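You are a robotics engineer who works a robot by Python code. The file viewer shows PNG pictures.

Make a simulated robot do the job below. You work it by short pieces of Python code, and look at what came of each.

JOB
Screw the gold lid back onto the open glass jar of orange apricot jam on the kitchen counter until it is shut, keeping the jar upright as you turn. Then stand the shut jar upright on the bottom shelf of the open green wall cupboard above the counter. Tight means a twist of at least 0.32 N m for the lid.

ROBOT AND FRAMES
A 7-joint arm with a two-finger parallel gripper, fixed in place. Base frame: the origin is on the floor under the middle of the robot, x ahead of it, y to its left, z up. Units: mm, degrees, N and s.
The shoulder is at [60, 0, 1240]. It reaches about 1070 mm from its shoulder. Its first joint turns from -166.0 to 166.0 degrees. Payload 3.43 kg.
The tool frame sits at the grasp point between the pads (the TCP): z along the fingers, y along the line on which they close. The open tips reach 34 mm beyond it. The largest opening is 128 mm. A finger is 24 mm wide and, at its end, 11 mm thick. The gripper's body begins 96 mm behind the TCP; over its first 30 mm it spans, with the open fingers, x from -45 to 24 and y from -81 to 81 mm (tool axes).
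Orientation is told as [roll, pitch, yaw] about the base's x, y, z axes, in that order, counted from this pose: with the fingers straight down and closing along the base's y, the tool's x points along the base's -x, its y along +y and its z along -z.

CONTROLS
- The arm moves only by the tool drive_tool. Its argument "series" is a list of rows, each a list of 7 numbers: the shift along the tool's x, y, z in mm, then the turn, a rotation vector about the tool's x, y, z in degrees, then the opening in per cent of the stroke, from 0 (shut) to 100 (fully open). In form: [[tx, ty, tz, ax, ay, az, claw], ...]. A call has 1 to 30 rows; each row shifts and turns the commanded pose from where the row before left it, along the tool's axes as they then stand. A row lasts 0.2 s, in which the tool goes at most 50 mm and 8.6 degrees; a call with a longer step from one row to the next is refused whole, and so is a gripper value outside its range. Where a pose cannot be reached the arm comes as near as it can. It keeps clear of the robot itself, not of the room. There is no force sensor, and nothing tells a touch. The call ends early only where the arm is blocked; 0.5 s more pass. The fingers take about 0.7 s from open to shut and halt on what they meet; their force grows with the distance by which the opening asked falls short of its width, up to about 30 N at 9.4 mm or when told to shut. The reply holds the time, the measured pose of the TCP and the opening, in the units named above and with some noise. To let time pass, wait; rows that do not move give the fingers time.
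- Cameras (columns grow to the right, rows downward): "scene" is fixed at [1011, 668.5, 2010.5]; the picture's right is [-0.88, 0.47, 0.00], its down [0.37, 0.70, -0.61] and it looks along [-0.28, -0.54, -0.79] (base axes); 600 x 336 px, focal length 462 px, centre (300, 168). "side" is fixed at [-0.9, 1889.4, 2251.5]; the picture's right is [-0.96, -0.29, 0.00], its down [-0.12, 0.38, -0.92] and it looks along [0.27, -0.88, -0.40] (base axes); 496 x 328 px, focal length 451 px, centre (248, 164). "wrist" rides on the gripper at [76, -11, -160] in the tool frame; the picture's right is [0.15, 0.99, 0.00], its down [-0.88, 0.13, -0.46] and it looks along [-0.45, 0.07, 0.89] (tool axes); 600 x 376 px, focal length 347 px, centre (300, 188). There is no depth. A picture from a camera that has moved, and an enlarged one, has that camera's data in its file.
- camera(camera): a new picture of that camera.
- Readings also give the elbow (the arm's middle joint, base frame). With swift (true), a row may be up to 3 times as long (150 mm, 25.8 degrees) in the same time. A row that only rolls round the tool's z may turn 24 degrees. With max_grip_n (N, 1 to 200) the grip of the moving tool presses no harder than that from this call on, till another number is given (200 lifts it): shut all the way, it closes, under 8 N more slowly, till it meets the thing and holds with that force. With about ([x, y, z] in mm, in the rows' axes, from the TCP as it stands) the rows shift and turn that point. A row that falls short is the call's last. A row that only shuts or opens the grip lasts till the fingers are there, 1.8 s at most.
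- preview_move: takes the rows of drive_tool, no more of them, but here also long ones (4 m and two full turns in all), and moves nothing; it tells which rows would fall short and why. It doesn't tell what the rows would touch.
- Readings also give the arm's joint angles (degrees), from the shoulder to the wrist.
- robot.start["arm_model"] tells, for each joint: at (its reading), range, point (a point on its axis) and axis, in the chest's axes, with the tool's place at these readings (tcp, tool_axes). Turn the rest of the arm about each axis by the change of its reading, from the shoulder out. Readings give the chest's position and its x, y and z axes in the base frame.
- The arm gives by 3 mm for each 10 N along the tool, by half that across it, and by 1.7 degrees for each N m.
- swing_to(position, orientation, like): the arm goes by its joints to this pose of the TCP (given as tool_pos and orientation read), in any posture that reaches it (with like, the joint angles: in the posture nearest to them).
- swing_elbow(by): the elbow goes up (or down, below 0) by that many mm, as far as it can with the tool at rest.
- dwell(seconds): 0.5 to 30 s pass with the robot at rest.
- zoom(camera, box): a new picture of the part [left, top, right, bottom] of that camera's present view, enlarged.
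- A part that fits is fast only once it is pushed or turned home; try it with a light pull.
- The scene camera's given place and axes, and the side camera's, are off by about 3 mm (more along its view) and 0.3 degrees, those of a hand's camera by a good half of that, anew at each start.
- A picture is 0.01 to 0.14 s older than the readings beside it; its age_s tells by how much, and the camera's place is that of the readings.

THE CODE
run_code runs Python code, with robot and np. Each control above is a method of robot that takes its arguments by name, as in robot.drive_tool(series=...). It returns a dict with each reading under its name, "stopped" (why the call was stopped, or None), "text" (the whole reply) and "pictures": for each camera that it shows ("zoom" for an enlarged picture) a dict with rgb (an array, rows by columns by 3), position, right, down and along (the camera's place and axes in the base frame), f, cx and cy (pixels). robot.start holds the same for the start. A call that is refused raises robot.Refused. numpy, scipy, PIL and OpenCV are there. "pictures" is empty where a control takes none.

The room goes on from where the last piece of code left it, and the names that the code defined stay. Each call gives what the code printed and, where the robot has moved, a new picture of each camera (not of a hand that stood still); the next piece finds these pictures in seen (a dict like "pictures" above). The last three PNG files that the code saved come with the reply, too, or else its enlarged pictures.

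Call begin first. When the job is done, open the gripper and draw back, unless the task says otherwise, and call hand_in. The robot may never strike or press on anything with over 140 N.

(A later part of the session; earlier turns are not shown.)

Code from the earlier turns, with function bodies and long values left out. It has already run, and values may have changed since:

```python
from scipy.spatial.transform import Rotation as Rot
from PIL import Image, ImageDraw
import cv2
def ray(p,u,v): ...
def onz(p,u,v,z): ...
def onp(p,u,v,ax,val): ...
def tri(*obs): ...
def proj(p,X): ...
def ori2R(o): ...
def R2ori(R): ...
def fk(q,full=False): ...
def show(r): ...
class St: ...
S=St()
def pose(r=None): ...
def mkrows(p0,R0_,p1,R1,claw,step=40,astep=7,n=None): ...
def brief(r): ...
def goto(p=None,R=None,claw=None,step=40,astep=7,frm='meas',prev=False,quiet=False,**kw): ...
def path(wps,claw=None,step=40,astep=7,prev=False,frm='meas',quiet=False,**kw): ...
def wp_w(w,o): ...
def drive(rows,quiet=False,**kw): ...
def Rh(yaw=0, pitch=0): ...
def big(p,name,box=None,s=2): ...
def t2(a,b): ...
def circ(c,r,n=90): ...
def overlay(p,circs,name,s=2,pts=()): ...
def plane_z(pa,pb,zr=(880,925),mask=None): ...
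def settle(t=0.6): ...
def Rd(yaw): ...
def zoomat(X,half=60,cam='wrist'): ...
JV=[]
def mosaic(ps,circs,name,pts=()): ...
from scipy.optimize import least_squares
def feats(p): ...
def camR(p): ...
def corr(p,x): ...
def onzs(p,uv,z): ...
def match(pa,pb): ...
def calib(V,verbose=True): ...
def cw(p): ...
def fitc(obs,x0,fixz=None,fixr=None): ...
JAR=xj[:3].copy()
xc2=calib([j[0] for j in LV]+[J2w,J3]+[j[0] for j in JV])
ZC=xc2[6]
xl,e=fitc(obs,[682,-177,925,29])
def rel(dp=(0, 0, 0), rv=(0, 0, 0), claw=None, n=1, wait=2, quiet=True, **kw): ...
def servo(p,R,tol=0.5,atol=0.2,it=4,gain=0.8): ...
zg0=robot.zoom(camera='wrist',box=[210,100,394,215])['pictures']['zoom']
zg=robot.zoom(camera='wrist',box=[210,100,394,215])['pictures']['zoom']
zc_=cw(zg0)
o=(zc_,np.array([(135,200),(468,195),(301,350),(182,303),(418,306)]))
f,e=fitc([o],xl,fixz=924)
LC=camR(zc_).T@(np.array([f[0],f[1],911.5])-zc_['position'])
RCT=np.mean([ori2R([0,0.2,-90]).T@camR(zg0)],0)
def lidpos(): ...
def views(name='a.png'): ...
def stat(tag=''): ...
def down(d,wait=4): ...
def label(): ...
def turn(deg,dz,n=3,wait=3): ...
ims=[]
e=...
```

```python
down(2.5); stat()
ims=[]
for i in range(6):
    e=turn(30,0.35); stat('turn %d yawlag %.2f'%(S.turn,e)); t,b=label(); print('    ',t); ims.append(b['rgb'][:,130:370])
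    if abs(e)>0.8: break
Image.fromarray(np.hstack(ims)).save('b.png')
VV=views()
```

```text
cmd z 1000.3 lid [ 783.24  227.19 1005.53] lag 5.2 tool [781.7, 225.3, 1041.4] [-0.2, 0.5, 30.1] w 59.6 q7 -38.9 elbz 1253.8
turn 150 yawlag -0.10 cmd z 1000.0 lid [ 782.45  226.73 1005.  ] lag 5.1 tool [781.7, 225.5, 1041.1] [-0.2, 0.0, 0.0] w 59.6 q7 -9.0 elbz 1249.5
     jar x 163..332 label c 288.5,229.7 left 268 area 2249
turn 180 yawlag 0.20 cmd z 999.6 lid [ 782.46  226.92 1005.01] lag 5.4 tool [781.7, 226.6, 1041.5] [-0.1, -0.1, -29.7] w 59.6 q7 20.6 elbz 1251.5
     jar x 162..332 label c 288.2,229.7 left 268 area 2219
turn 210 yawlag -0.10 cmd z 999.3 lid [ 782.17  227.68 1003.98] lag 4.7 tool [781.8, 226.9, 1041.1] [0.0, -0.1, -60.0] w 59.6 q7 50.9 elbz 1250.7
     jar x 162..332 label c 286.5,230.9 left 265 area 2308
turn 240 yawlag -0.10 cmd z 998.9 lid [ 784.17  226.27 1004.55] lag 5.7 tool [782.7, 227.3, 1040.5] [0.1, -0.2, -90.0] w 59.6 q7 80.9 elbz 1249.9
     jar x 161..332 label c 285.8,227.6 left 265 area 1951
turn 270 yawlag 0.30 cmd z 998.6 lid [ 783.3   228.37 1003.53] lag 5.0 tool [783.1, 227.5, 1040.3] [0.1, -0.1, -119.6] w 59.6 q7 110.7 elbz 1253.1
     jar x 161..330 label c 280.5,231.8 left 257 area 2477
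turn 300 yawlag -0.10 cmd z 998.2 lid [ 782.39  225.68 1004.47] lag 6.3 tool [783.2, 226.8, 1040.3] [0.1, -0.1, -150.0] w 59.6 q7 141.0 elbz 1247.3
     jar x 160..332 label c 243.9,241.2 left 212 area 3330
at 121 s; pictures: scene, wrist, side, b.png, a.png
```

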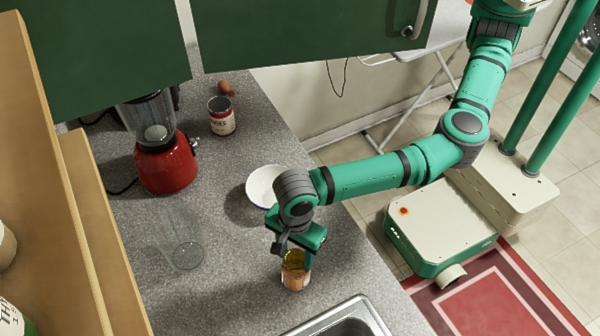

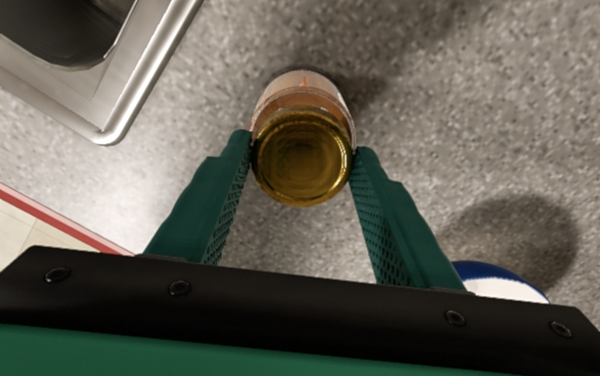

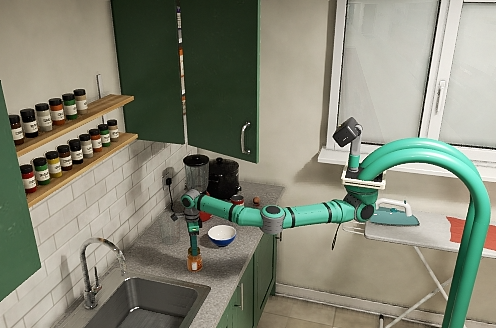

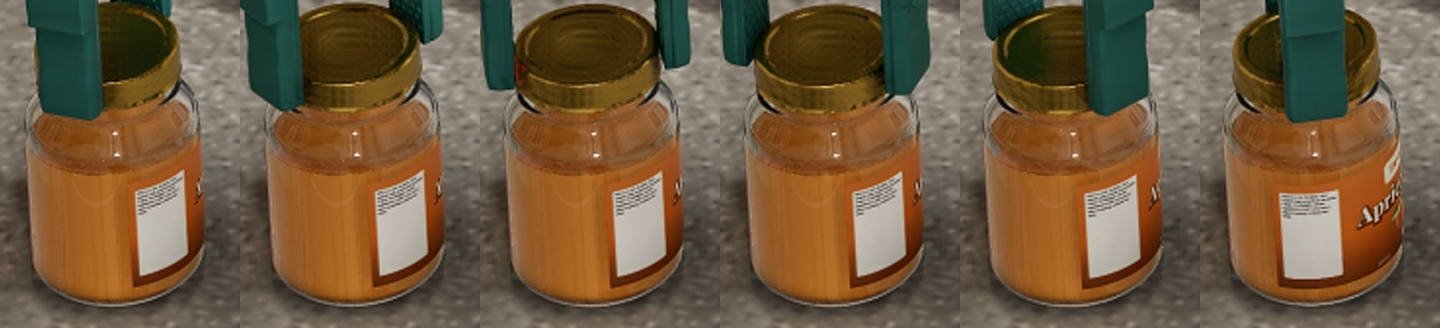

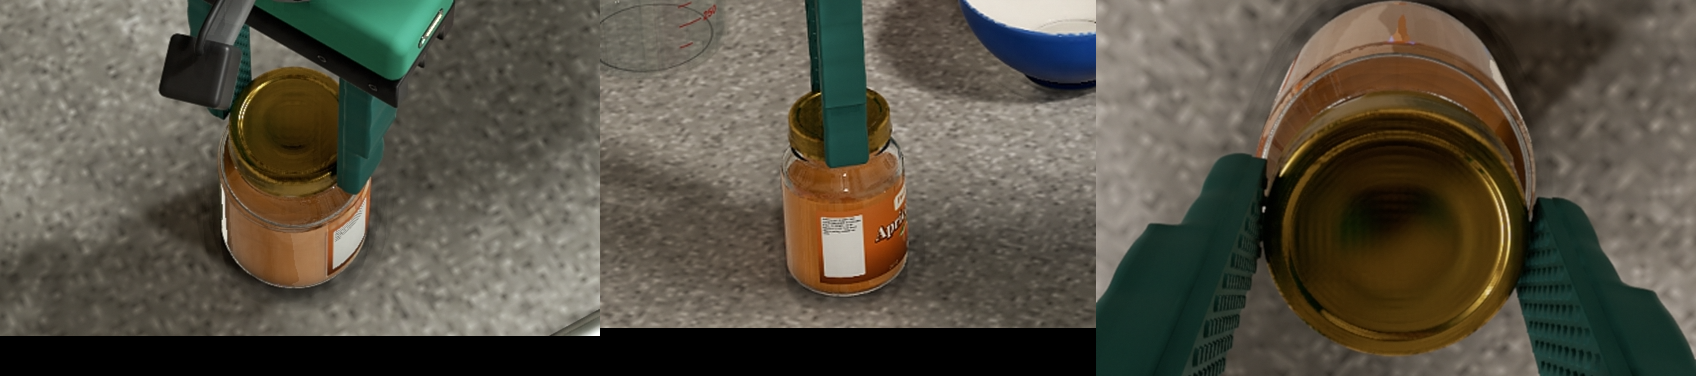

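```python
REF=[]
for i,p in enumerate([j[0] for j in JV]):
    q=corr(cw(p),xc2[7+6*(6+i):13+6*(6+i)]); k,d=feats(p); P=onzs(q,k,ZC)
    ok=(np.linalg.norm(P[:,:2]-JAR[:2],axis=1)>60)&(P[:,0]>575)&(P[:,1]<330)&(k[:,1]<240)
    REF.append((P[ok],d[ok]))
RP=np.vstack([r[0] for r in REF]);RD=np.vstack([r[1] for r in REF]);print(len(RP))
RCT=Rot.from_matrix(RCT).as_matrix()
from scipy.spatial import cKDTree
TREE=cKDTree(RP[:,:2])
def truepose(w=None):
    w=w or robot.camera(camera='wrist')['pictures']['wrist']; q=cw(w); k,d=feats(w); P=onzs(q,k,ZC)
    A=[];B=[]
    for i,nb in enumerate(TREE.query_ball_point(P[:,:2],3.5)):
        if not nb or k[i,1]>245: continue
        ds=np.linalg.norm(RD[nb]-d[i],axis=1)
        for j in np.where(ds<260)[0]: A.append(k[i]);B.append(RP[nb[j]])
    A=np.array(A);B=np.array(B)
    f=lambda x:(proj(corr(q,x),B)-A).ravel()
    s=least_squares(f,np.zeros(6),loss='cauchy',f_scale=0.4)
    t=corr(q,s.x); Rt=camR(t)@RCT.T
    return t['position']+camR(t)@LC, R2ori(Rt), len(A), R2ori(camR(q)@RCT.T)
for i in range(3): print(truepose())
r=settle(2); print(truepose())
```

```text
11494
(array([ 783.26,  226.01, 1003.99]), array([   0.14,    0.24, -149.99]), 2611, array([   0.12,    0.16, -149.95]))
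(array([ 783.27,  226.01, 1003.99]), array([   0.14,    0.23, -149.99]), 2559, array([   0.12,    0.16, -149.95]))
(array([ 783.27,  226.02, 1003.99]), array([   0.14,    0.23, -149.99]), 2583, array([   0.12,    0.16, -149.95]))
t 122.7 pos [783.2, 226.9, 1040.2] ori [0.2, -0.2, -150.0] w 59.6 q [-42.7, 90.8, 84.8, 51.5, -88.6, -94.9, 141.1] elb [408.3, 267.3, 1247.3] 
(array([ 783.2 ,  225.93, 1003.97]), array([   0.33,    0.15, -150.03]), 2576, array([   0.3 ,    0.16, -150.03]))
at 123 s; pictures: scene, wrist, side
```

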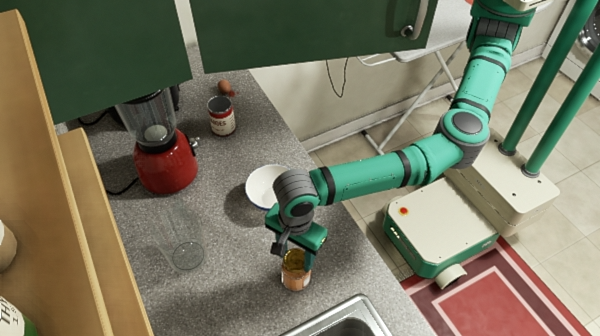

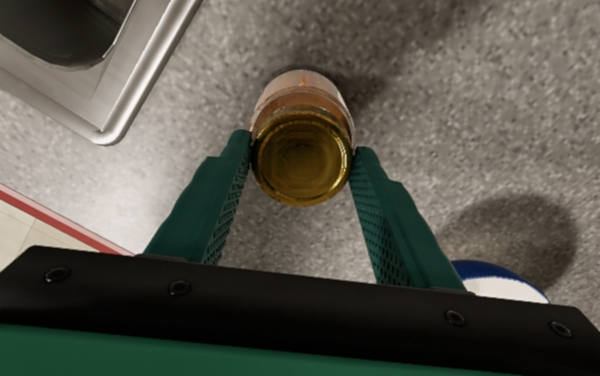

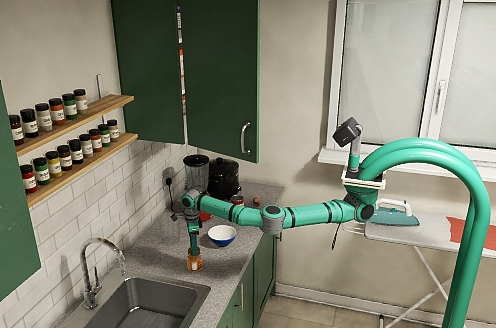

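```python
S.yaw0=150.0
def tp(tag=''):
    L,o,n,o2=truepose(); yl=(o[2]-(S.yaw0-S.turn)+180)%360-180
    print('%s turn %.1f t %.1f lid %s press %.1f rp %s yawlag %.2f (cam %.2f, read %.1f) w %.1f q7 %.1f n %d'%(tag,S.turn,S.r['t'],L,L[2]-S.cz,o[:2],yl,(o2[2]-(S.yaw0-S.turn)+180)%360-180,(S.r['orientation'][2]-(S.yaw0-S.turn)+180)%360-180,S.r['gripper_width'],S.r['joint angles'][6],n)); return L,yl
tp('held')
down(-3);tp('up3');down(-2.8);tp('up6')
S.claw=66; drive([[0,0,0,0,0,0,66]]*4,quiet=True); tp('open')
turn(-270,0,n=14);tp('back')
for d in [10,10,10,1,1,1]:
    turn(d,0,n=2);tp('free')
VV=views()
```

```text
held turn 300.0 t 122.7 lid [ 783.22  225.95 1003.96] press 5.8 rp [0.33 0.13] yawlag -0.03 (cam -0.03, read 0.0) w 59.6 q7 141.1 n 2614
up3 turn 300.0 t 123.8 lid [ 783.07  225.98 1003.96] press 2.8 rp [0.3  0.18] yawlag -0.13 (cam -0.13, read -0.1) w 59.6 q7 141.1 n 2506
up6 turn 300.0 t 124.9 lid [ 782.66  226.55 1004.06] press 0.1 rp [0.37 0.14] yawlag -0.05 (cam 0.02, read 0.0) w 59.6 q7 141.1 n 2579
open turn 300.0 t 126.1 lid [ 782.5   226.02 1003.88] press -0.1 rp [0.32 0.25] yawlag -0.05 (cam -0.05, read 0.0) w 84.4 q7 140.8 n 2496
back turn 30.0 t 129.6 lid [ 783.82  226.2  1004.36] press 0.4 rp [0.21 0.74] yawlag 0.03 (cam 0.11, read 0.1) w 84.4 q7 -128.8 n 2344
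free turn 40.0 t 130.7 lid [ 783.62  226.52 1003.85] press -0.2 rp [-0.13  0.59] yawlag 0.02 (cam 0.08, read 0.1) w 84.4 q7 -119.1 n 2477
free turn 50.0 t 131.9 lid [ 782.29  227.11 1003.69] press -0.3 rp [-0.13  0.57] yawlag 0.00 (cam 0.09, read 0.0) w 84.4 q7 -109.2 n 2409
free turn 60.0 t 132.9 lid [ 783.28  225.88 1003.27] press -0.7 rp [-0.19  0.67] yawlag 0.00 (cam 0.10, read 0.0) w 84.4 q7 -99.1 n 2246
free turn 61.0 t 134.0 lid [ 783.84  226.4  1003.09] press -0.9 rp [-0.31  0.51] yawlag 0.19 (cam 0.25, read 0.2) w 84.4 q7 -98.4 n 2251
free turn 62.0 t 135.1 lid [ 783.2   226.44 1003.93] press -0.1 rp [-0.05  0.51] yawlag 0.02 (cam 0.12, read 0.1) w 84.4 q7 -97.1 n 2316
free turn 63.0 t 136.2 lid [ 783.3   226.44 1003.58] press -0.4 rp [-0.11  0.54] yawlag -0.16 (cam -0.11, read -0.1) w 84.4 q7 -95.9 n 2311
at 136 s; pictures: scene, wrist, side, a.png
```

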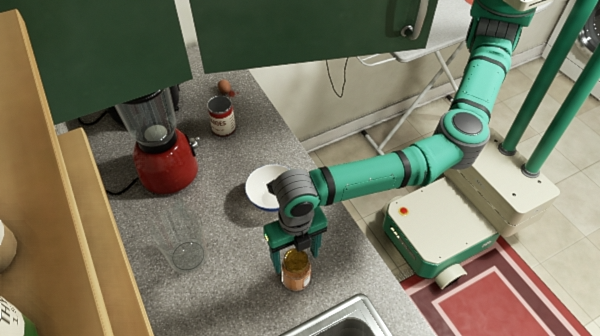

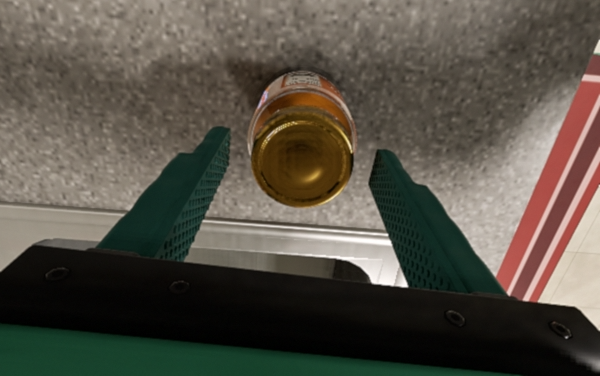

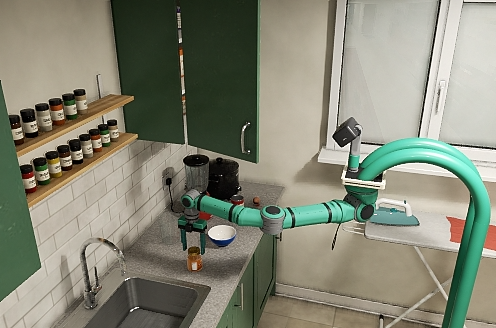

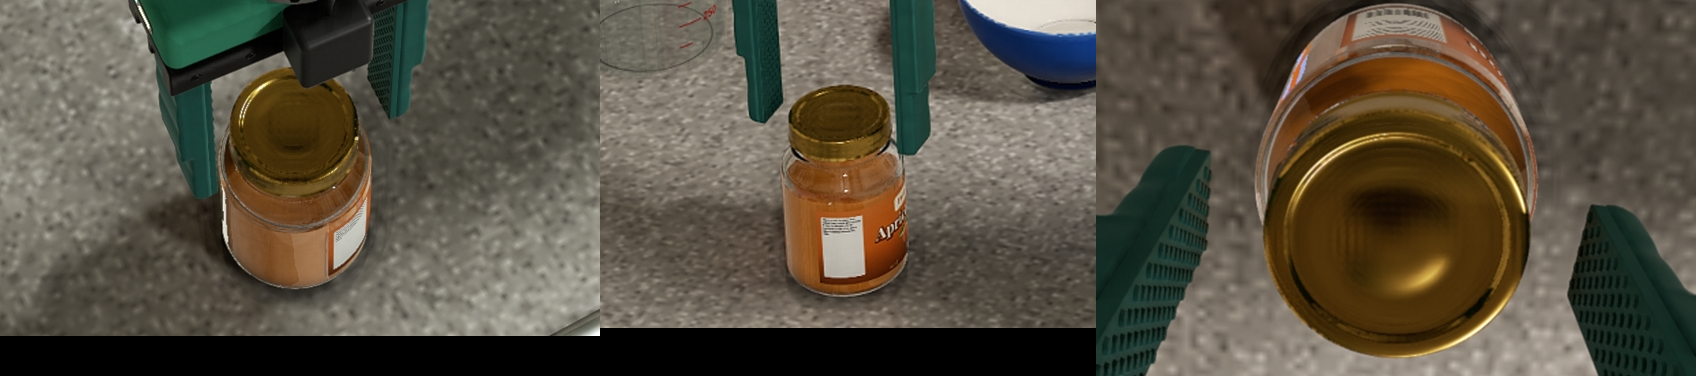

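```python
p,R=pose()
rv=R.T@np.array([0.12,-0.52,0]); d=R.T@np.array([-0.5,0.0,0])
drive([list(d)+list(rv)+[66]]+[[0,0,0,0,0,0,66]]*3,quiet=True,about=[0,0,30]); tp('level')
down(2); tp('lower')
drive([[0,0,0,0,0,0,52],[0,0,0,0,0,0,47],[0,0,0,0,0,0,42],[0,0,0,0,0,0,36]],quiet=True); S.claw=0
drive([[0,0,0,0,0,0,0]]*4,quiet=True); L,_=tp('closed')
S.zlid=L[2]
def wz(): return robot.zoom(camera='wrist',box=[235,55,365,136])['pictures']['zoom']
def unwrap(z_,dz=0):
    # jar's wall, unwrapped in the hand's frame; dz = how far the hand has slid down
    q=cw(z_); Rt=camR(q)@RCT.T; c=q['position']+camR(q)@LC
    a=np.radians(np.arange(-50,50,0.1)); h=np.arange(28,78,0.25)-dz
    A,Hh=np.meshgrid(a,h); P=np.stack([35*np.cos(A),35*np.sin(A),Hh],-1)@Rt.T+c
    uv=proj(q,P.reshape(-1,3)).reshape(*A.shape,2).astype(np.float32)-0.5
    return cv2.remap(z_['rgb'],uv[...,0],uv[...,1],cv2.INTER_LINEAR)
Z0=wz(); U0=unwrap(Z0)
def relang(U):
    g=lambda x:cv2.cvtColor(x,cv2.COLOR_RGB2GRAY).astype(np.float32)
    t=g(U0)[20:180,280:760]; m=cv2.matchTemplate(g(U),t,cv2.TM_CCOEFF_NORMED); _,mx,_,loc=cv2.minMaxLoc(m)
    return -(loc[0]-280)*0.1,(loc[1]-20)*.25,mx
Us=[U0]
down(5);tp('press');down(4);tp('press'); print(relang(unwrap(wz())))
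for i in range(6):
    turn(2,0,n=2);tp('turn'); U=unwrap(wz()); print('     lid on jar %.1f deg, dz %.1f, q %.2f'%relang(U))
Us.append(U)
Image.fromarray(np.vstack(Us)).save('b.png'); big(Z0,'c.png',s=1)
VV=views()
```

```text
level turn 63.0 t 137.1 lid [ 782.78  227.36 1003.4 ] press -0.6 rp [-0.63  0.66] yawlag -0.15 (cam -0.17, read -0.2) w 84.4 q7 -96.2 n 2208
lower turn 63.0 t 138.2 lid [ 782.94  227.26 1001.96] press -0.0 rp [-0.64  0.66] yawlag -0.15 (cam -0.10, read -0.2) w 84.4 q7 -96.2 n 2070
closed turn 63.0 t 140.8 lid [ 783.27  227.34 1001.71] press -0.3 rp [-0.92  0.43] yawlag -0.12 (cam -0.00, read -0.1) w 59.9 q7 -96.6 n 2196
press turn 63.0 t 141.9 lid [ 783.55  227.41 1001.77] press 4.8 rp [-0.82  0.45] yawlag -0.13 (cam -0.07, read -0.1) w 59.9 q7 -96.4 n 2223
press turn 63.0 t 143.0 lid [ 783.36  227.37 1001.67] press 8.7 rp [-0.93  0.35] yawlag -0.09 (cam -0.03, read 0.0) w 59.9 q7 -96.6 n 2212
(-0.2, 0.5, 0.9615958333015442)
turn turn 65.0 t 144.1 lid [ 783.87  227.57 1001.71] press 8.7 rp [-0.9   0.47] yawlag 0.12 (cam 0.15, read 0.2) w 59.9 q7 -94.5 n 2228
     lid on jar 0.0 deg, dz -0.2, q 0.96
turn turn 67.0 t 145.2 lid [ 783.91  227.34 1001.72] press 8.7 rp [-1.21  0.48] yawlag 0.38 (cam 0.50, read 0.3) w 59.9 q7 -93.1 n 2133
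     lid on jar 0.0 deg, dz -1.0, q 0.96
turn turn 69.0 t 146.3 lid [ 784.02  227.18 1001.62] press 8.6 rp [-1.11  0.35] yawlag 0.28 (cam 0.31, read 0.3) w 59.9 q7 -90.9 n 2163
     lid on jar 0.8 deg, dz -0.8, q 0.97
turn turn 71.0 t 147.4 lid [ 784.11  227.18 1001.61] press 8.6 rp [-1.1   0.36] yawlag 0.55 (cam 0.57, read 0.6) w 59.9 q7 -89.2 n 2189
     lid on jar 1.1 deg, dz -0.8, q 0.96
turn turn 73.0 t 148.5 lid [ 784.17  227.22 1001.62] press 8.6 rp [-1.06  0.34] yawlag 0.48 (cam 0.51, read 0.5) w 59.9 q7 -87.0 n 2180
     lid on jar 1.3 deg, dz -0.8, q 0.96
turn turn 75.0 t 149.6 lid [ 784.06  227.15 1001.6 ] press 8.6 rp [-1.11  0.33] yawlag 0.27 (cam 0.33, read 0.3) w 59.9 q7 -84.9 n 2112
     lid on jar 1.3 deg, dz -0.5, q 0.96
at 150 s; pictures: scene, wrist, side, b.png, c.png, a.png
```

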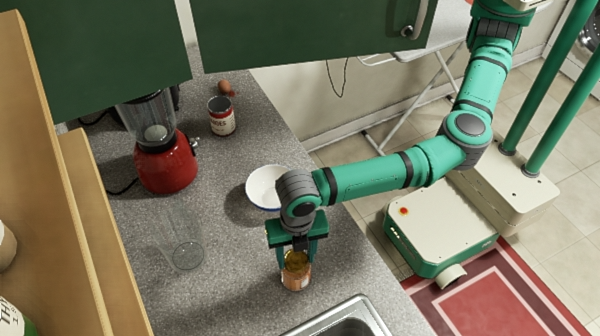

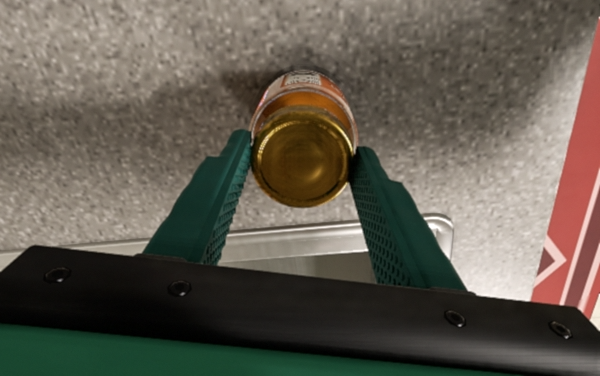

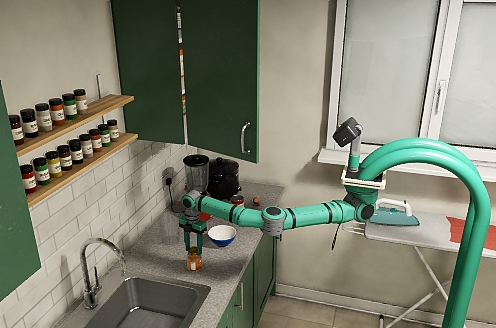

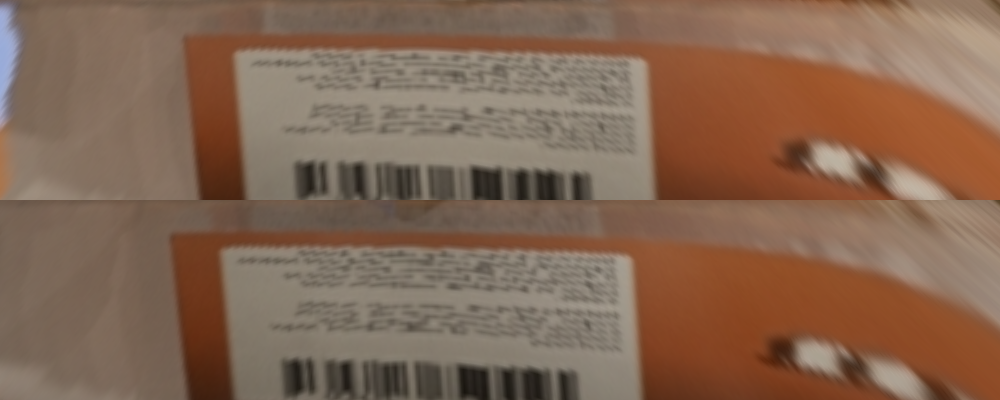

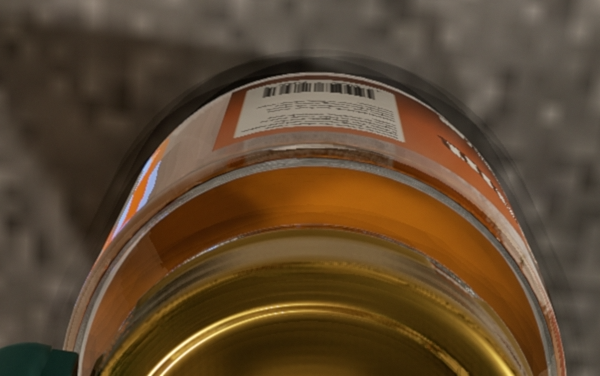

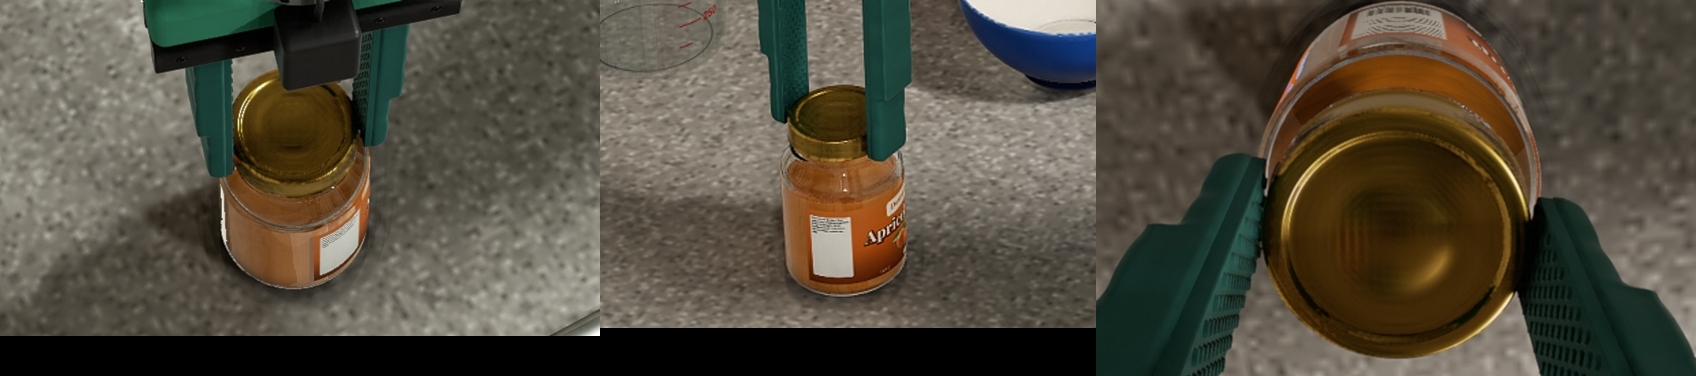

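```python
down(-4);down(-4.5);tp('eased'); print('     lid on jar %.1f deg, dz %.1f, q %.2f'%relang(unwrap(wz())))
S.claw=60; drive([[0,0,0,0,0,0,60]]*4,quiet=True); tp('open')
def level(gain=1.0):
    L,o,n,o2=truepose(); R=ori2R(o); Rt=Rd(o[2])
    rv=np.degrees(Rot.from_matrix(R.T@Rt).as_rotvec())*gain; rv[2]=0
    drive([[0,0,0]+list(rv)+[S.claw]]+[[0,0,0,0,0,0,S.claw]]*3,quiet=True,about=[0,0,30])
level(); tp('level'); turn(-10,0,n=2); tp(); turn(10,0,n=2); tp()
z=robot.zoom(camera='wrist',box=[210,100,394,215])['pictures']['zoom']; mosaic([z,zg],[],'a.png')
```

```text
eased turn 75.0 t 151.8 lid [ 782.83  226.52 1001.75] press 0.3 rp [-0.87  0.19] yawlag 0.12 (cam 0.21, read 0.2) w 59.9 q7 -85.0 n 2135
     lid on jar 1.3 deg, dz -0.5, q 0.96
open turn 75.0 t 153.0 lid [ 782.28  225.94 1001.96] press 0.5 rp [-0.56  0.34] yawlag 0.13 (cam 0.17, read 0.2) w 76.7 q7 -84.9 n 2046
level turn 75.0 t 153.9 lid [ 781.66  226.36 1002.6 ] press 1.1 rp [-0.14  0.11] yawlag 0.15 (cam 0.31, read 0.3) w 76.7 q7 -84.8 n 2084
 turn 65.0 t 155.1 lid [ 782.29  226.69 1001.92] press 0.4 rp [-0.11 -0.03] yawlag -0.03 (cam -0.04, read 0.0) w 76.7 q7 -94.6 n 2177
 turn 75.0 t 156.2 lid [ 782.39  227.06 1001.68] press 0.2 rp [-0.16  0.22] yawlag -0.07 (cam -0.05, read 0.0) w 76.7 q7 -84.4 n 2050
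at 156 s; pictures: scene, wrist, side, t.png, a.png
```

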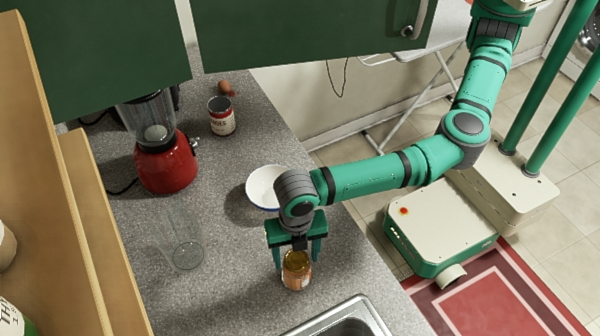

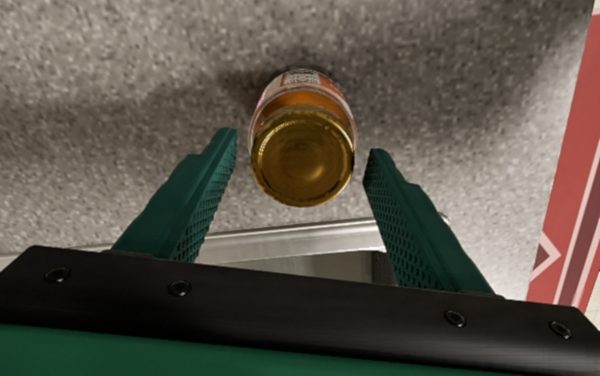

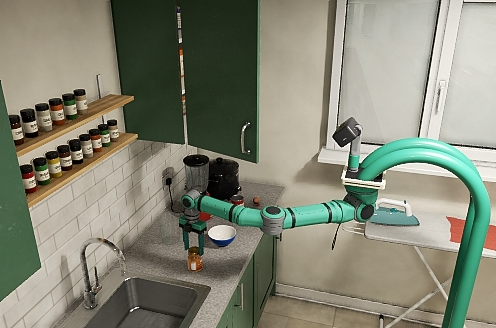

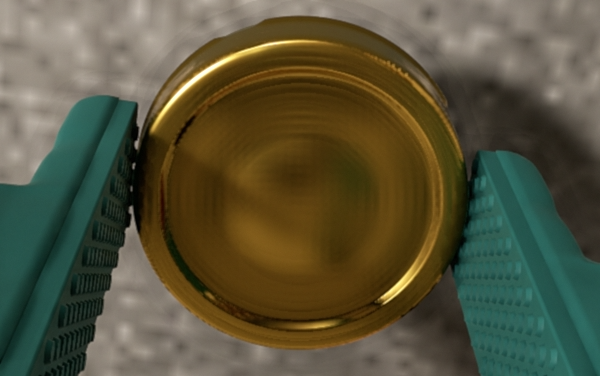

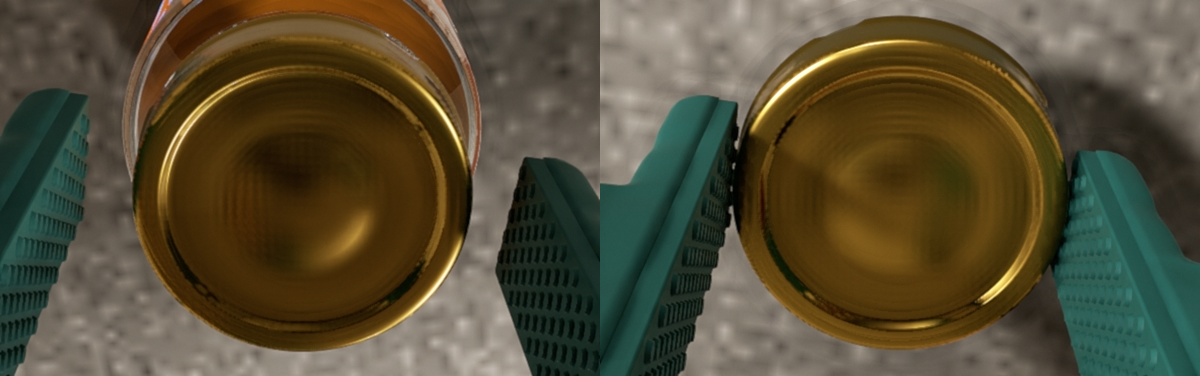

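```python
drive([[0,0,0,0,0,0,52],[0,0,0,0,0,0,47],[0,0,0,0,0,0,42],[0,0,0,0,0,0,36]],quiet=True); S.claw=0
drive([[0,0,0,0,0,0,0]]*4,quiet=True); L,_=tp('closed'); S.zlid=L[2]
Za=wz(); print('     lid on jar %.1f deg, dz %.1f, q %.2f'%relang(unwrap(Za)))
for d in [5,4,3,2]:
    down(d,wait=3);L,_=tp('press')
    if S.zlid-L[2]>2: break
print('     lid on jar %.1f deg, dz %.1f, q %.2f'%relang(unwrap(wz())))
lags=[]
if S.zlid-L[2]<2:
  for i in range(8):
    turn(2,0,n=2);L,yl=tp('turn');lags.append(yl); Zb=wz(); print('     lid on jar %.1f deg, dz %.1f, q %.2f'%relang(unwrap(Zb,S.zlid-L[2])))
    if S.zlid-L[2]>4: break
mosaic([Za,Zb],[],'b.png')
VV=views()
```

```text
closed turn 75.0 t 158.7 lid [ 782.56  227.17 1002.13] press 0.6 rp [ 0.07 -0.14] yawlag -0.07 (cam -0.03, read -0.1) w 59.8 q7 -84.4 n 2287
     lid on jar 3.0 deg, dz 5.0, q 0.77
press turn 75.0 t 159.6 lid [ 782.53  227.11 1002.02] press 5.5 rp [ 0.03 -0.16] yawlag -0.07 (cam -0.03, read -0.1) w 59.8 q7 -84.4 n 2261
press turn 75.0 t 160.5 lid [ 782.46  227.14 1002.03] press 9.5 rp [-0.1  -0.18] yawlag -0.08 (cam 0.04, read -0.1) w 59.8 q7 -84.5 n 2228
press turn 75.0 t 161.4 lid [ 782.54  227.19 1002.03] press 12.5 rp [ 0.   -0.19] yawlag -0.12 (cam 0.01, read -0.2) w 59.8 q7 -84.3 n 2225
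press turn 75.0 t 162.3 lid [ 782.54  227.23 1002.02] press 14.5 rp [ 0.1  -0.28] yawlag -0.16 (cam -0.18, read -0.2) w 59.8 q7 -84.2 n 2288
     lid on jar 3.1 deg, dz 5.0, q 0.71
turn turn 77.0 t 163.4 lid [ 782.67  227.25 1001.91] press 14.4 rp [ 0.02 -0.05] yawlag 0.18 (cam 0.19, read 0.2) w 59.8 q7 -82.4 n 2220
     lid on jar 4.8 deg, dz 5.0, q 0.79
turn turn 79.0 t 164.5 lid [ 782.67  227.26 1001.71] press 14.2 rp [-0.29  0.01] yawlag 0.68 (cam 0.68, read 0.8) w 59.5 q7 -81.1 n 2192
     lid on jar 5.9 deg, dz 5.0, q 0.83
turn turn 81.0 t 165.6 lid [ 782.73  227.33 1001.36] press 13.9 rp [-0.51 -0.18] yawlag 0.38 (cam 0.44, read 0.5) w 59.5 q7 -79.1 n 2134
     lid on jar 7.3 deg, dz 5.0, q 0.75
turn turn 83.0 t 166.7 lid [ 782.78  227.4  1001.26] press 13.8 rp [-0.32 -0.33] yawlag 0.51 (cam 0.59, read 0.6) w 59.5 q7 -77.3 n 2089
     lid on jar 8.1 deg, dz 5.0, q 0.66
turn turn 85.0 t 167.8 lid [ 782.95  227.73 1001.1 ] press 13.6 rp [-0.13 -0.15] yawlag 0.48 (cam 0.54, read 0.5) w 59.5 q7 -74.9 n 2157
     lid on jar 8.8 deg, dz 5.0, q 0.74
turn turn 87.0 t 168.9 lid [ 783.28  227.83 1000.87] press 13.4 rp [-0.02 -0.09] yawlag 0.41 (cam 0.44, read 0.5) w 59.5 q7 -72.6 n 2053
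     lid on jar 9.4 deg, dz 5.0, q 0.75
turn turn 89.0 t 170.0 lid [ 783.48  227.55 1000.63] press 13.1 rp [-0.26 -0.36] yawlag 0.43 (cam 0.44, read 0.5) w 59.5 q7 -71.1 n 1992
     lid on jar 9.1 deg, dz 5.0, q 0.64
turn turn 91.0 t 171.1 lid [ 783.79  227.5  1000.55] press 13.1 rp [-0.07 -0.2 ] yawlag 0.54 (cam 0.61, read 0.6) w 59.6 q7 -68.9 n 1945
     lid on jar 9.6 deg, dz 5.0, q 0.73
at 171 s; pictures: scene, wrist, side, t.png, b.png, a.png
```

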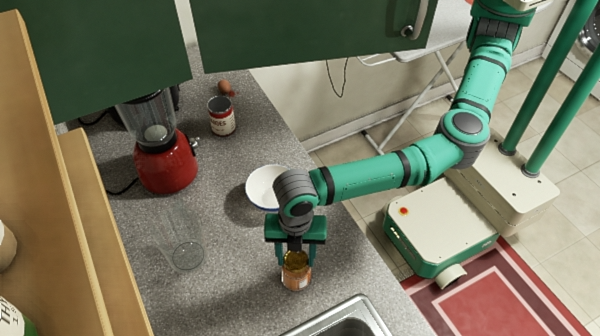

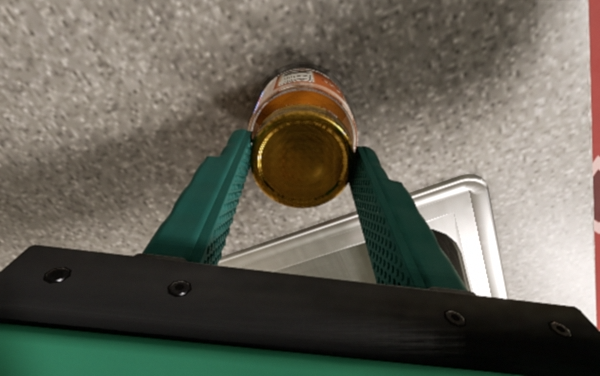

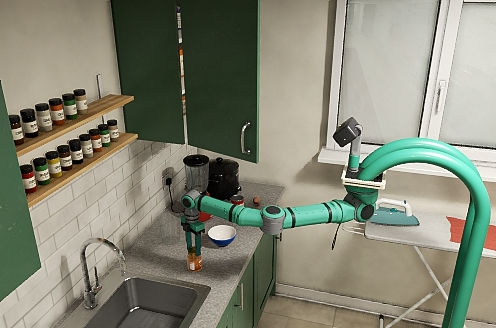

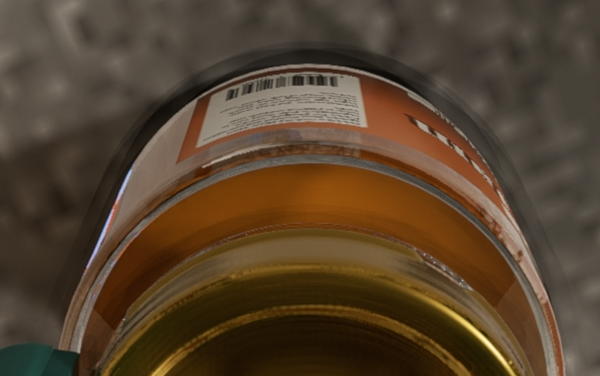

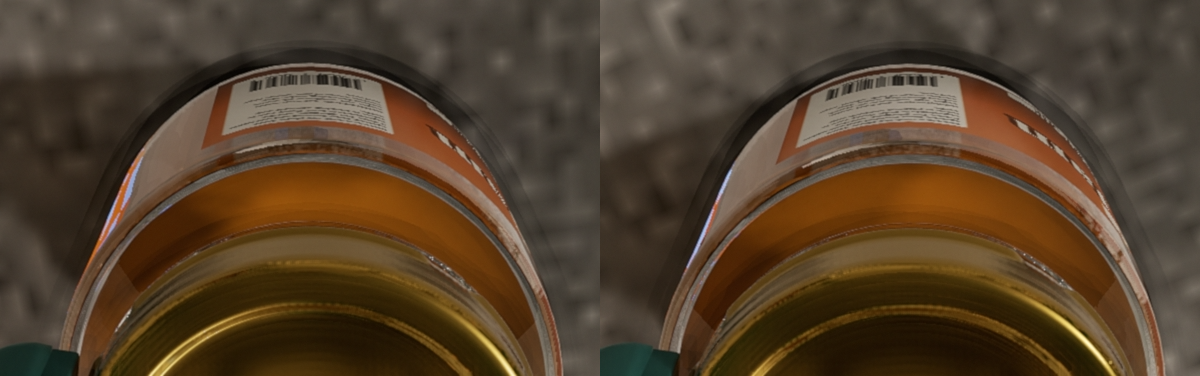

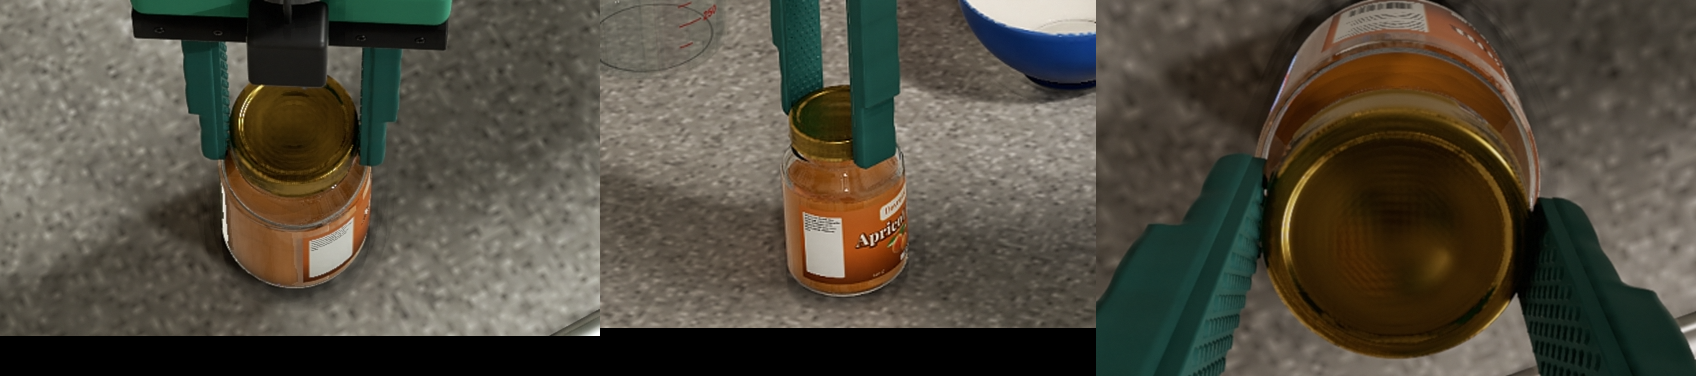

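```python
down(-5);down(-4);down(-3.5);tp('eased')
S.claw=60; drive([[0,0,0,0,0,0,60]]*4,quiet=True); tp('open')
Zc=robot.zoom(camera='wrist',box=[210,100,394,215])['pictures']['zoom']
f,e=0,0
for i in range(3): down(-8,wait=1)
S.claw=26; drive([[0,0,0,0,0,0,26]]*4,quiet=True); L,_=tp('above')
Zd=robot.zoom(camera='wrist',box=[210,70,394,185])['pictures']['zoom']
mosaic([Zc,Zd],[],'b.png')
VV=views()
```

```text
eased turn 91.0 t 174.4 lid [ 783.1   227.08 1000.67] press 0.7 rp [-0.15 -0.04] yawlag 0.22 (cam 0.30, read 0.3) w 59.6 q7 -68.8 n 1992
open turn 91.0 t 175.6 lid [782.95 226.53 999.49] press -0.5 rp [ 0.33 -0.14] yawlag 0.23 (cam 0.33, read 0.2) w 76.5 q7 -68.8 n 1834
above turn 91.0 t 178.6 lid [ 782.33  225.74 1024.  ] press -0.0 rp [0.25 0.15] yawlag -0.10 (cam -0.04, read -0.1) w 33.2 q7 -68.1 n 2474
at 179 s; pictures: scene, wrist, side, t.png, b.png, a.png
```

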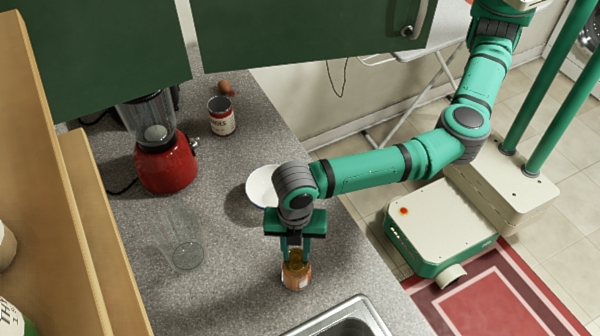

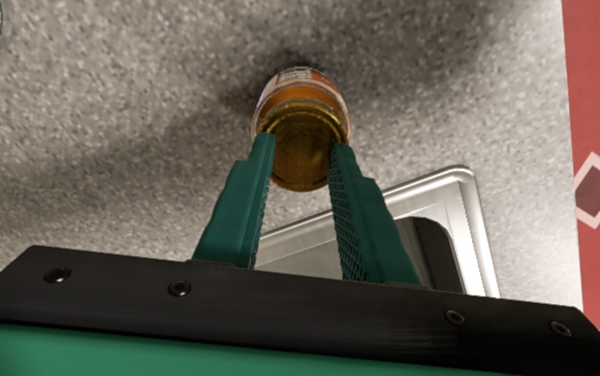

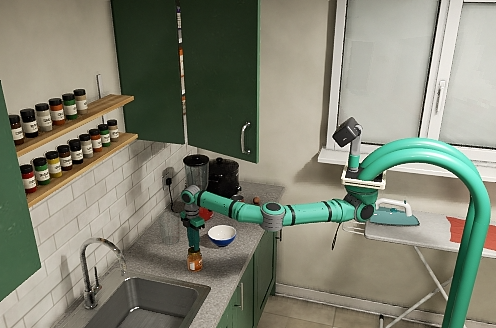

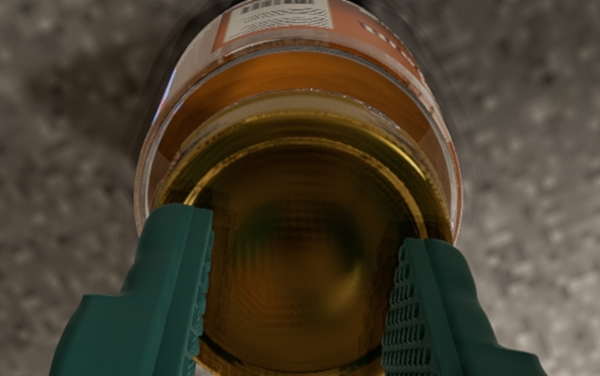

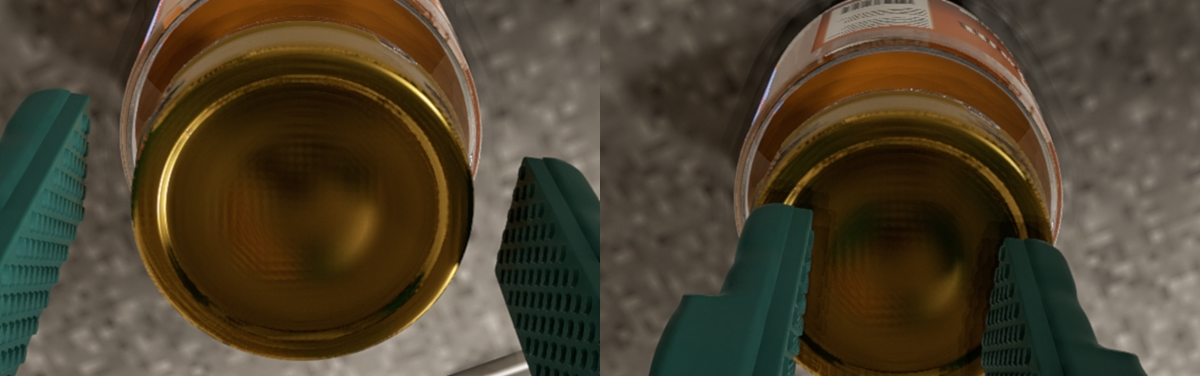

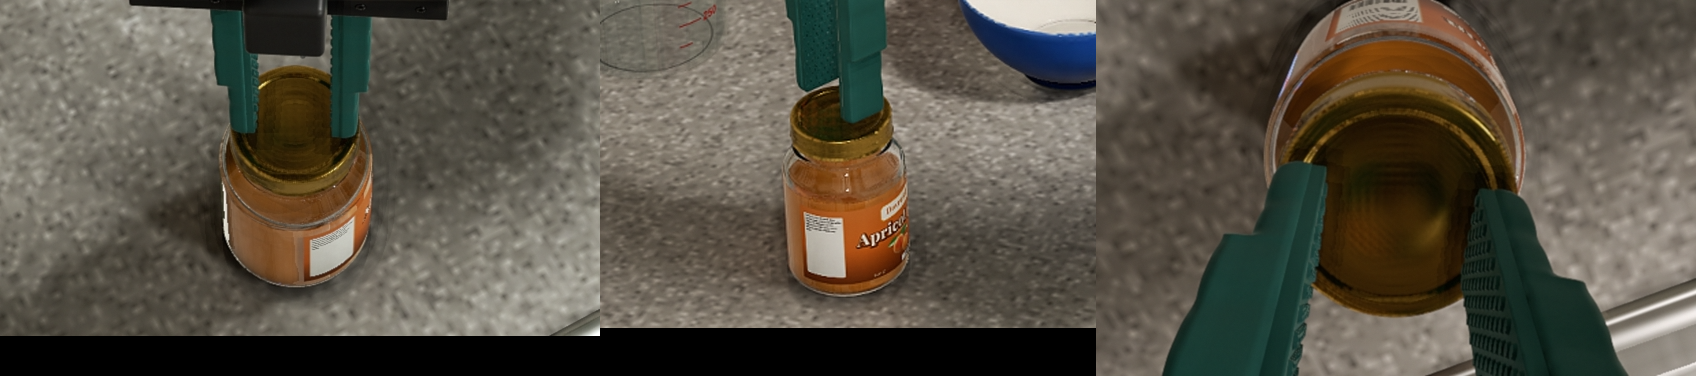

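```python
rel([0.3,0.5,0],wait=2)
for i in range(5):
    down(2.5,wait=3); L,_=tp('down')
    if L[2]-S.cz>2.5: break
S.zlid=L[2]
def wz2(): return robot.zoom(camera='wrist',box=[235,50,365,131])['pictures']['zoom']
def unw2(z_): return unwrap(z_,dz=(S.zlid-1002))
Ze=wz2(); U0=unw2(Ze)
def relang(U):
    g=lambda x:cv2.cvtColor(x,cv2.COLOR_RGB2GRAY).astype(np.float32)
    t=g(U0)[40:160,200:600]; m=cv2.matchTemplate(g(U),t,cv2.TM_CCOEFF_NORMED); _,mx,_,loc=cv2.minMaxLoc(m)
    return -(loc[0]-200)*0.1,(loc[1]-40)*.25,mx
while L[2]-S.cz<19:
    down(min(4,19.5-(L[2]-S.cz)),wait=3); L,_=tp('press')
    if S.zlid-L[2]>2.5: break
print('     hand on jar %.1f deg, dz %.1f, q %.2f'%relang(unw2(wz2())))
Image.fromarray(U0).save('b.png')
VV=views()
```

```text
down turn 91.0 t 180.2 lid [ 782.78  226.43 1022.5 ] press 1.0 rp [0.25 0.16] yawlag -0.10 (cam 0.02, read -0.1) w 33.2 q7 -67.9 n 2451
down turn 91.0 t 181.1 lid [ 782.27  227.45 1019.79] press 0.8 rp [0.25 0.15] yawlag -0.10 (cam 0.06, read -0.1) w 33.2 q7 -67.9 n 2482
down turn 91.0 t 182.0 lid [ 782.52  227.81 1016.67] press 0.2 rp [0.25 0.15] yawlag -0.09 (cam 0.03, read -0.1) w 33.2 q7 -67.9 n 2368
down turn 91.0 t 182.9 lid [ 782.32  227.29 1014.55] press 0.6 rp [0.25 0.16] yawlag -0.10 (cam -0.03, read -0.1) w 33.2 q7 -68.0 n 2345
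down turn 91.0 t 183.8 lid [ 782.37  227.31 1014.2 ] press 2.7 rp [0.02 0.18] yawlag -0.13 (cam -0.00, read -0.1) w 33.0 q7 -68.0 n 2324
press turn 91.0 t 184.7 lid [ 782.5   227.32 1014.07] press 6.6 rp [0.1 0.2] yawlag -0.09 (cam 0.04, read -0.1) w 33.0 q7 -67.9 n 2421
press turn 91.0 t 185.6 lid [ 782.52  227.27 1013.98] press 10.5 rp [-0.03 -0.01] yawlag -0.04 (cam 0.02, read 0.0) w 33.0 q7 -68.2 n 2357
press turn 91.0 t 186.5 lid [ 782.55  227.25 1013.89] press 14.4 rp [-0.06 -0.04] yawlag -0.02 (cam 0.05, read 0.1) w 33.0 q7 -68.3 n 2400
press turn 91.0 t 187.4 lid [ 782.66  227.2  1013.85] press 18.3 rp [ 0.04 -0.02] yawlag -0.02 (cam 0.04, read 0.0) w 33.0 q7 -68.1 n 2405
press turn 91.0 t 188.3 lid [ 782.64  227.18 1013.79] press 19.4 rp [-0.07 -0.07] yawlag -0.02 (cam 0.05, read 0.0) w 33.0 q7 -68.2 n 2392
     hand on jar -0.7 deg, dz 0.2, q 0.97
at 188 s; pictures: scene, wrist, side, b.png, a.png
```

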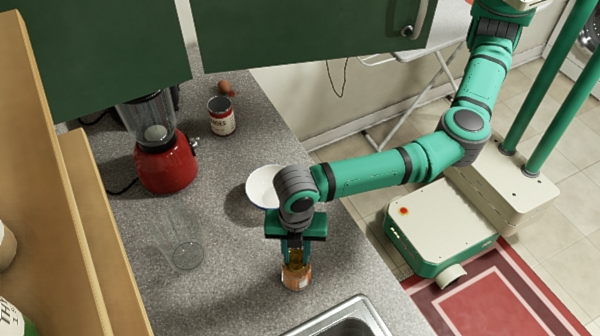

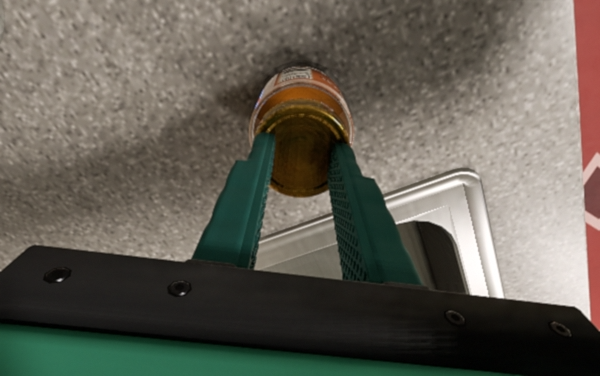

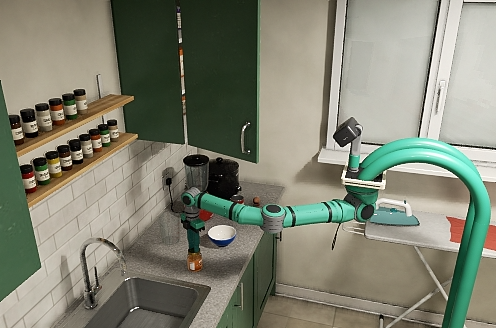

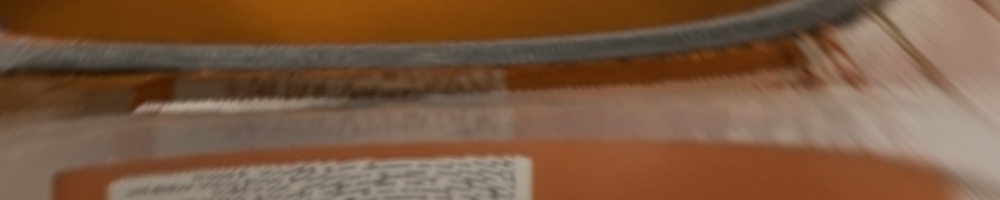

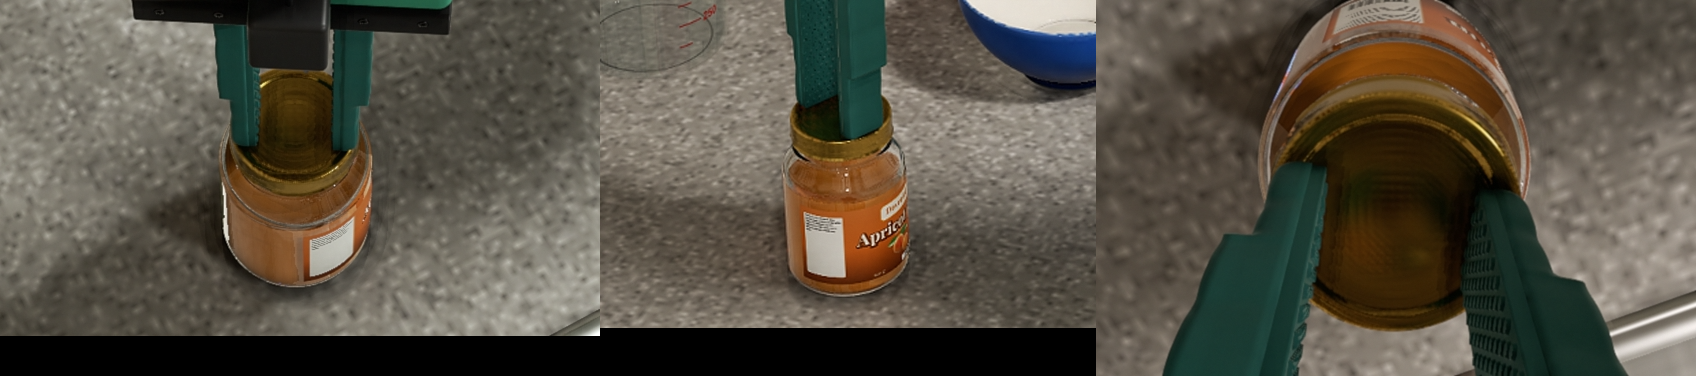

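```python
def unw2(z_): return unwrap(z_,dz=-(S.zlid-1002))
Ze=wz2(); U0=unw2(Ze); lags=[]
for i in range(9):
    turn(2,0,n=2);L,yl=tp('turn');lags.append(yl); Zb=wz2(); U=unw2(Zb); print('     hand on jar %.1f deg, dz %.1f, q %.2f'%relang(U))
    if S.zlid-L[2]>2.5 or yl>1.4 or np.linalg.norm(L[:2]-[782.6,227.2])>3: break
print(np.mean(lags[3:])/1.7)
Image.fromarray(np.vstack([U0,U])).save('b.png'); mosaic([Ze,Zb],[],'c.png')
VV=views()
```

```text
turn turn 93.0 t 189.4 lid [ 782.87  227.27 1013.82] press 19.5 rp [0.   0.11] yawlag 0.44 (cam 0.50, read 0.4) w 33.0 q7 -66.4 n 2399
     hand on jar 1.3 deg, dz -0.5, q 0.95
turn turn 95.0 t 190.5 lid [ 783.03  227.17 1013.8 ] press 19.4 rp [-0.01 -0.27] yawlag 0.68 (cam 0.76, read 0.7) w 33.0 q7 -65.0 n 2298
     hand on jar 2.5 deg, dz 1.0, q 0.94
turn turn 97.0 t 191.6 lid [ 783.47  227.12 1013.79] press 19.4 rp [-0.05 -0.2 ] yawlag 0.43 (cam 0.48, read 0.5) w 33.0 q7 -62.7 n 2295
     hand on jar 3.5 deg, dz 1.0, q 0.95
turn turn 99.0 t 192.7 lid [ 783.51  227.   1013.78] press 19.4 rp [-0.17 -0.27] yawlag 0.80 (cam 0.90, read 0.8) w 33.0 q7 -61.1 n 2324
     hand on jar 4.5 deg, dz 0.8, q 0.95
turn turn 101.0 t 193.8 lid [ 783.85  227.1  1013.75] press 19.4 rp [-0.08 -0.08] yawlag 0.46 (cam 0.60, read 0.6) w 33.0 q7 -58.5 n 2271
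     hand on jar 5.9 deg, dz 0.0, q 0.95
turn turn 103.0 t 194.9 lid [ 784.05  226.98 1013.78] press 19.4 rp [-0.25 -0.23] yawlag 0.66 (cam 0.71, read 0.7) w 33.0 q7 -56.9 n 2226
     hand on jar 5.9 deg, dz 0.2, q 0.95
turn turn 105.0 t 196.0 lid [ 784.33  226.99 1013.74] press 19.4 rp [-0.03 -0.03] yawlag 0.71 (cam 0.78, read 0.6) w 33.0 q7 -54.6 n 2342
     hand on jar 6.8 deg, dz -0.2, q 0.94
turn turn 107.0 t 197.1 lid [ 784.55  226.79 1013.74] press 19.4 rp [-0.03 -0.06] yawlag 0.59 (cam 0.58, read 0.5) w 33.0 q7 -52.5 n 2339
     hand on jar 7.0 deg, dz -0.5, q 0.94
turn turn 109.0 t 198.2 lid [ 784.47  226.49 1013.78] press 19.4 rp [-0.11 -0.32] yawlag 0.64 (cam 0.64, read 0.6) w 33.0 q7 -51.0 n 2340
     hand on jar 7.1 deg, dz 0.5, q 0.93
0.37869974547188645
at 198 s; pictures: scene, wrist, side, t.png, c.png, a.png
```

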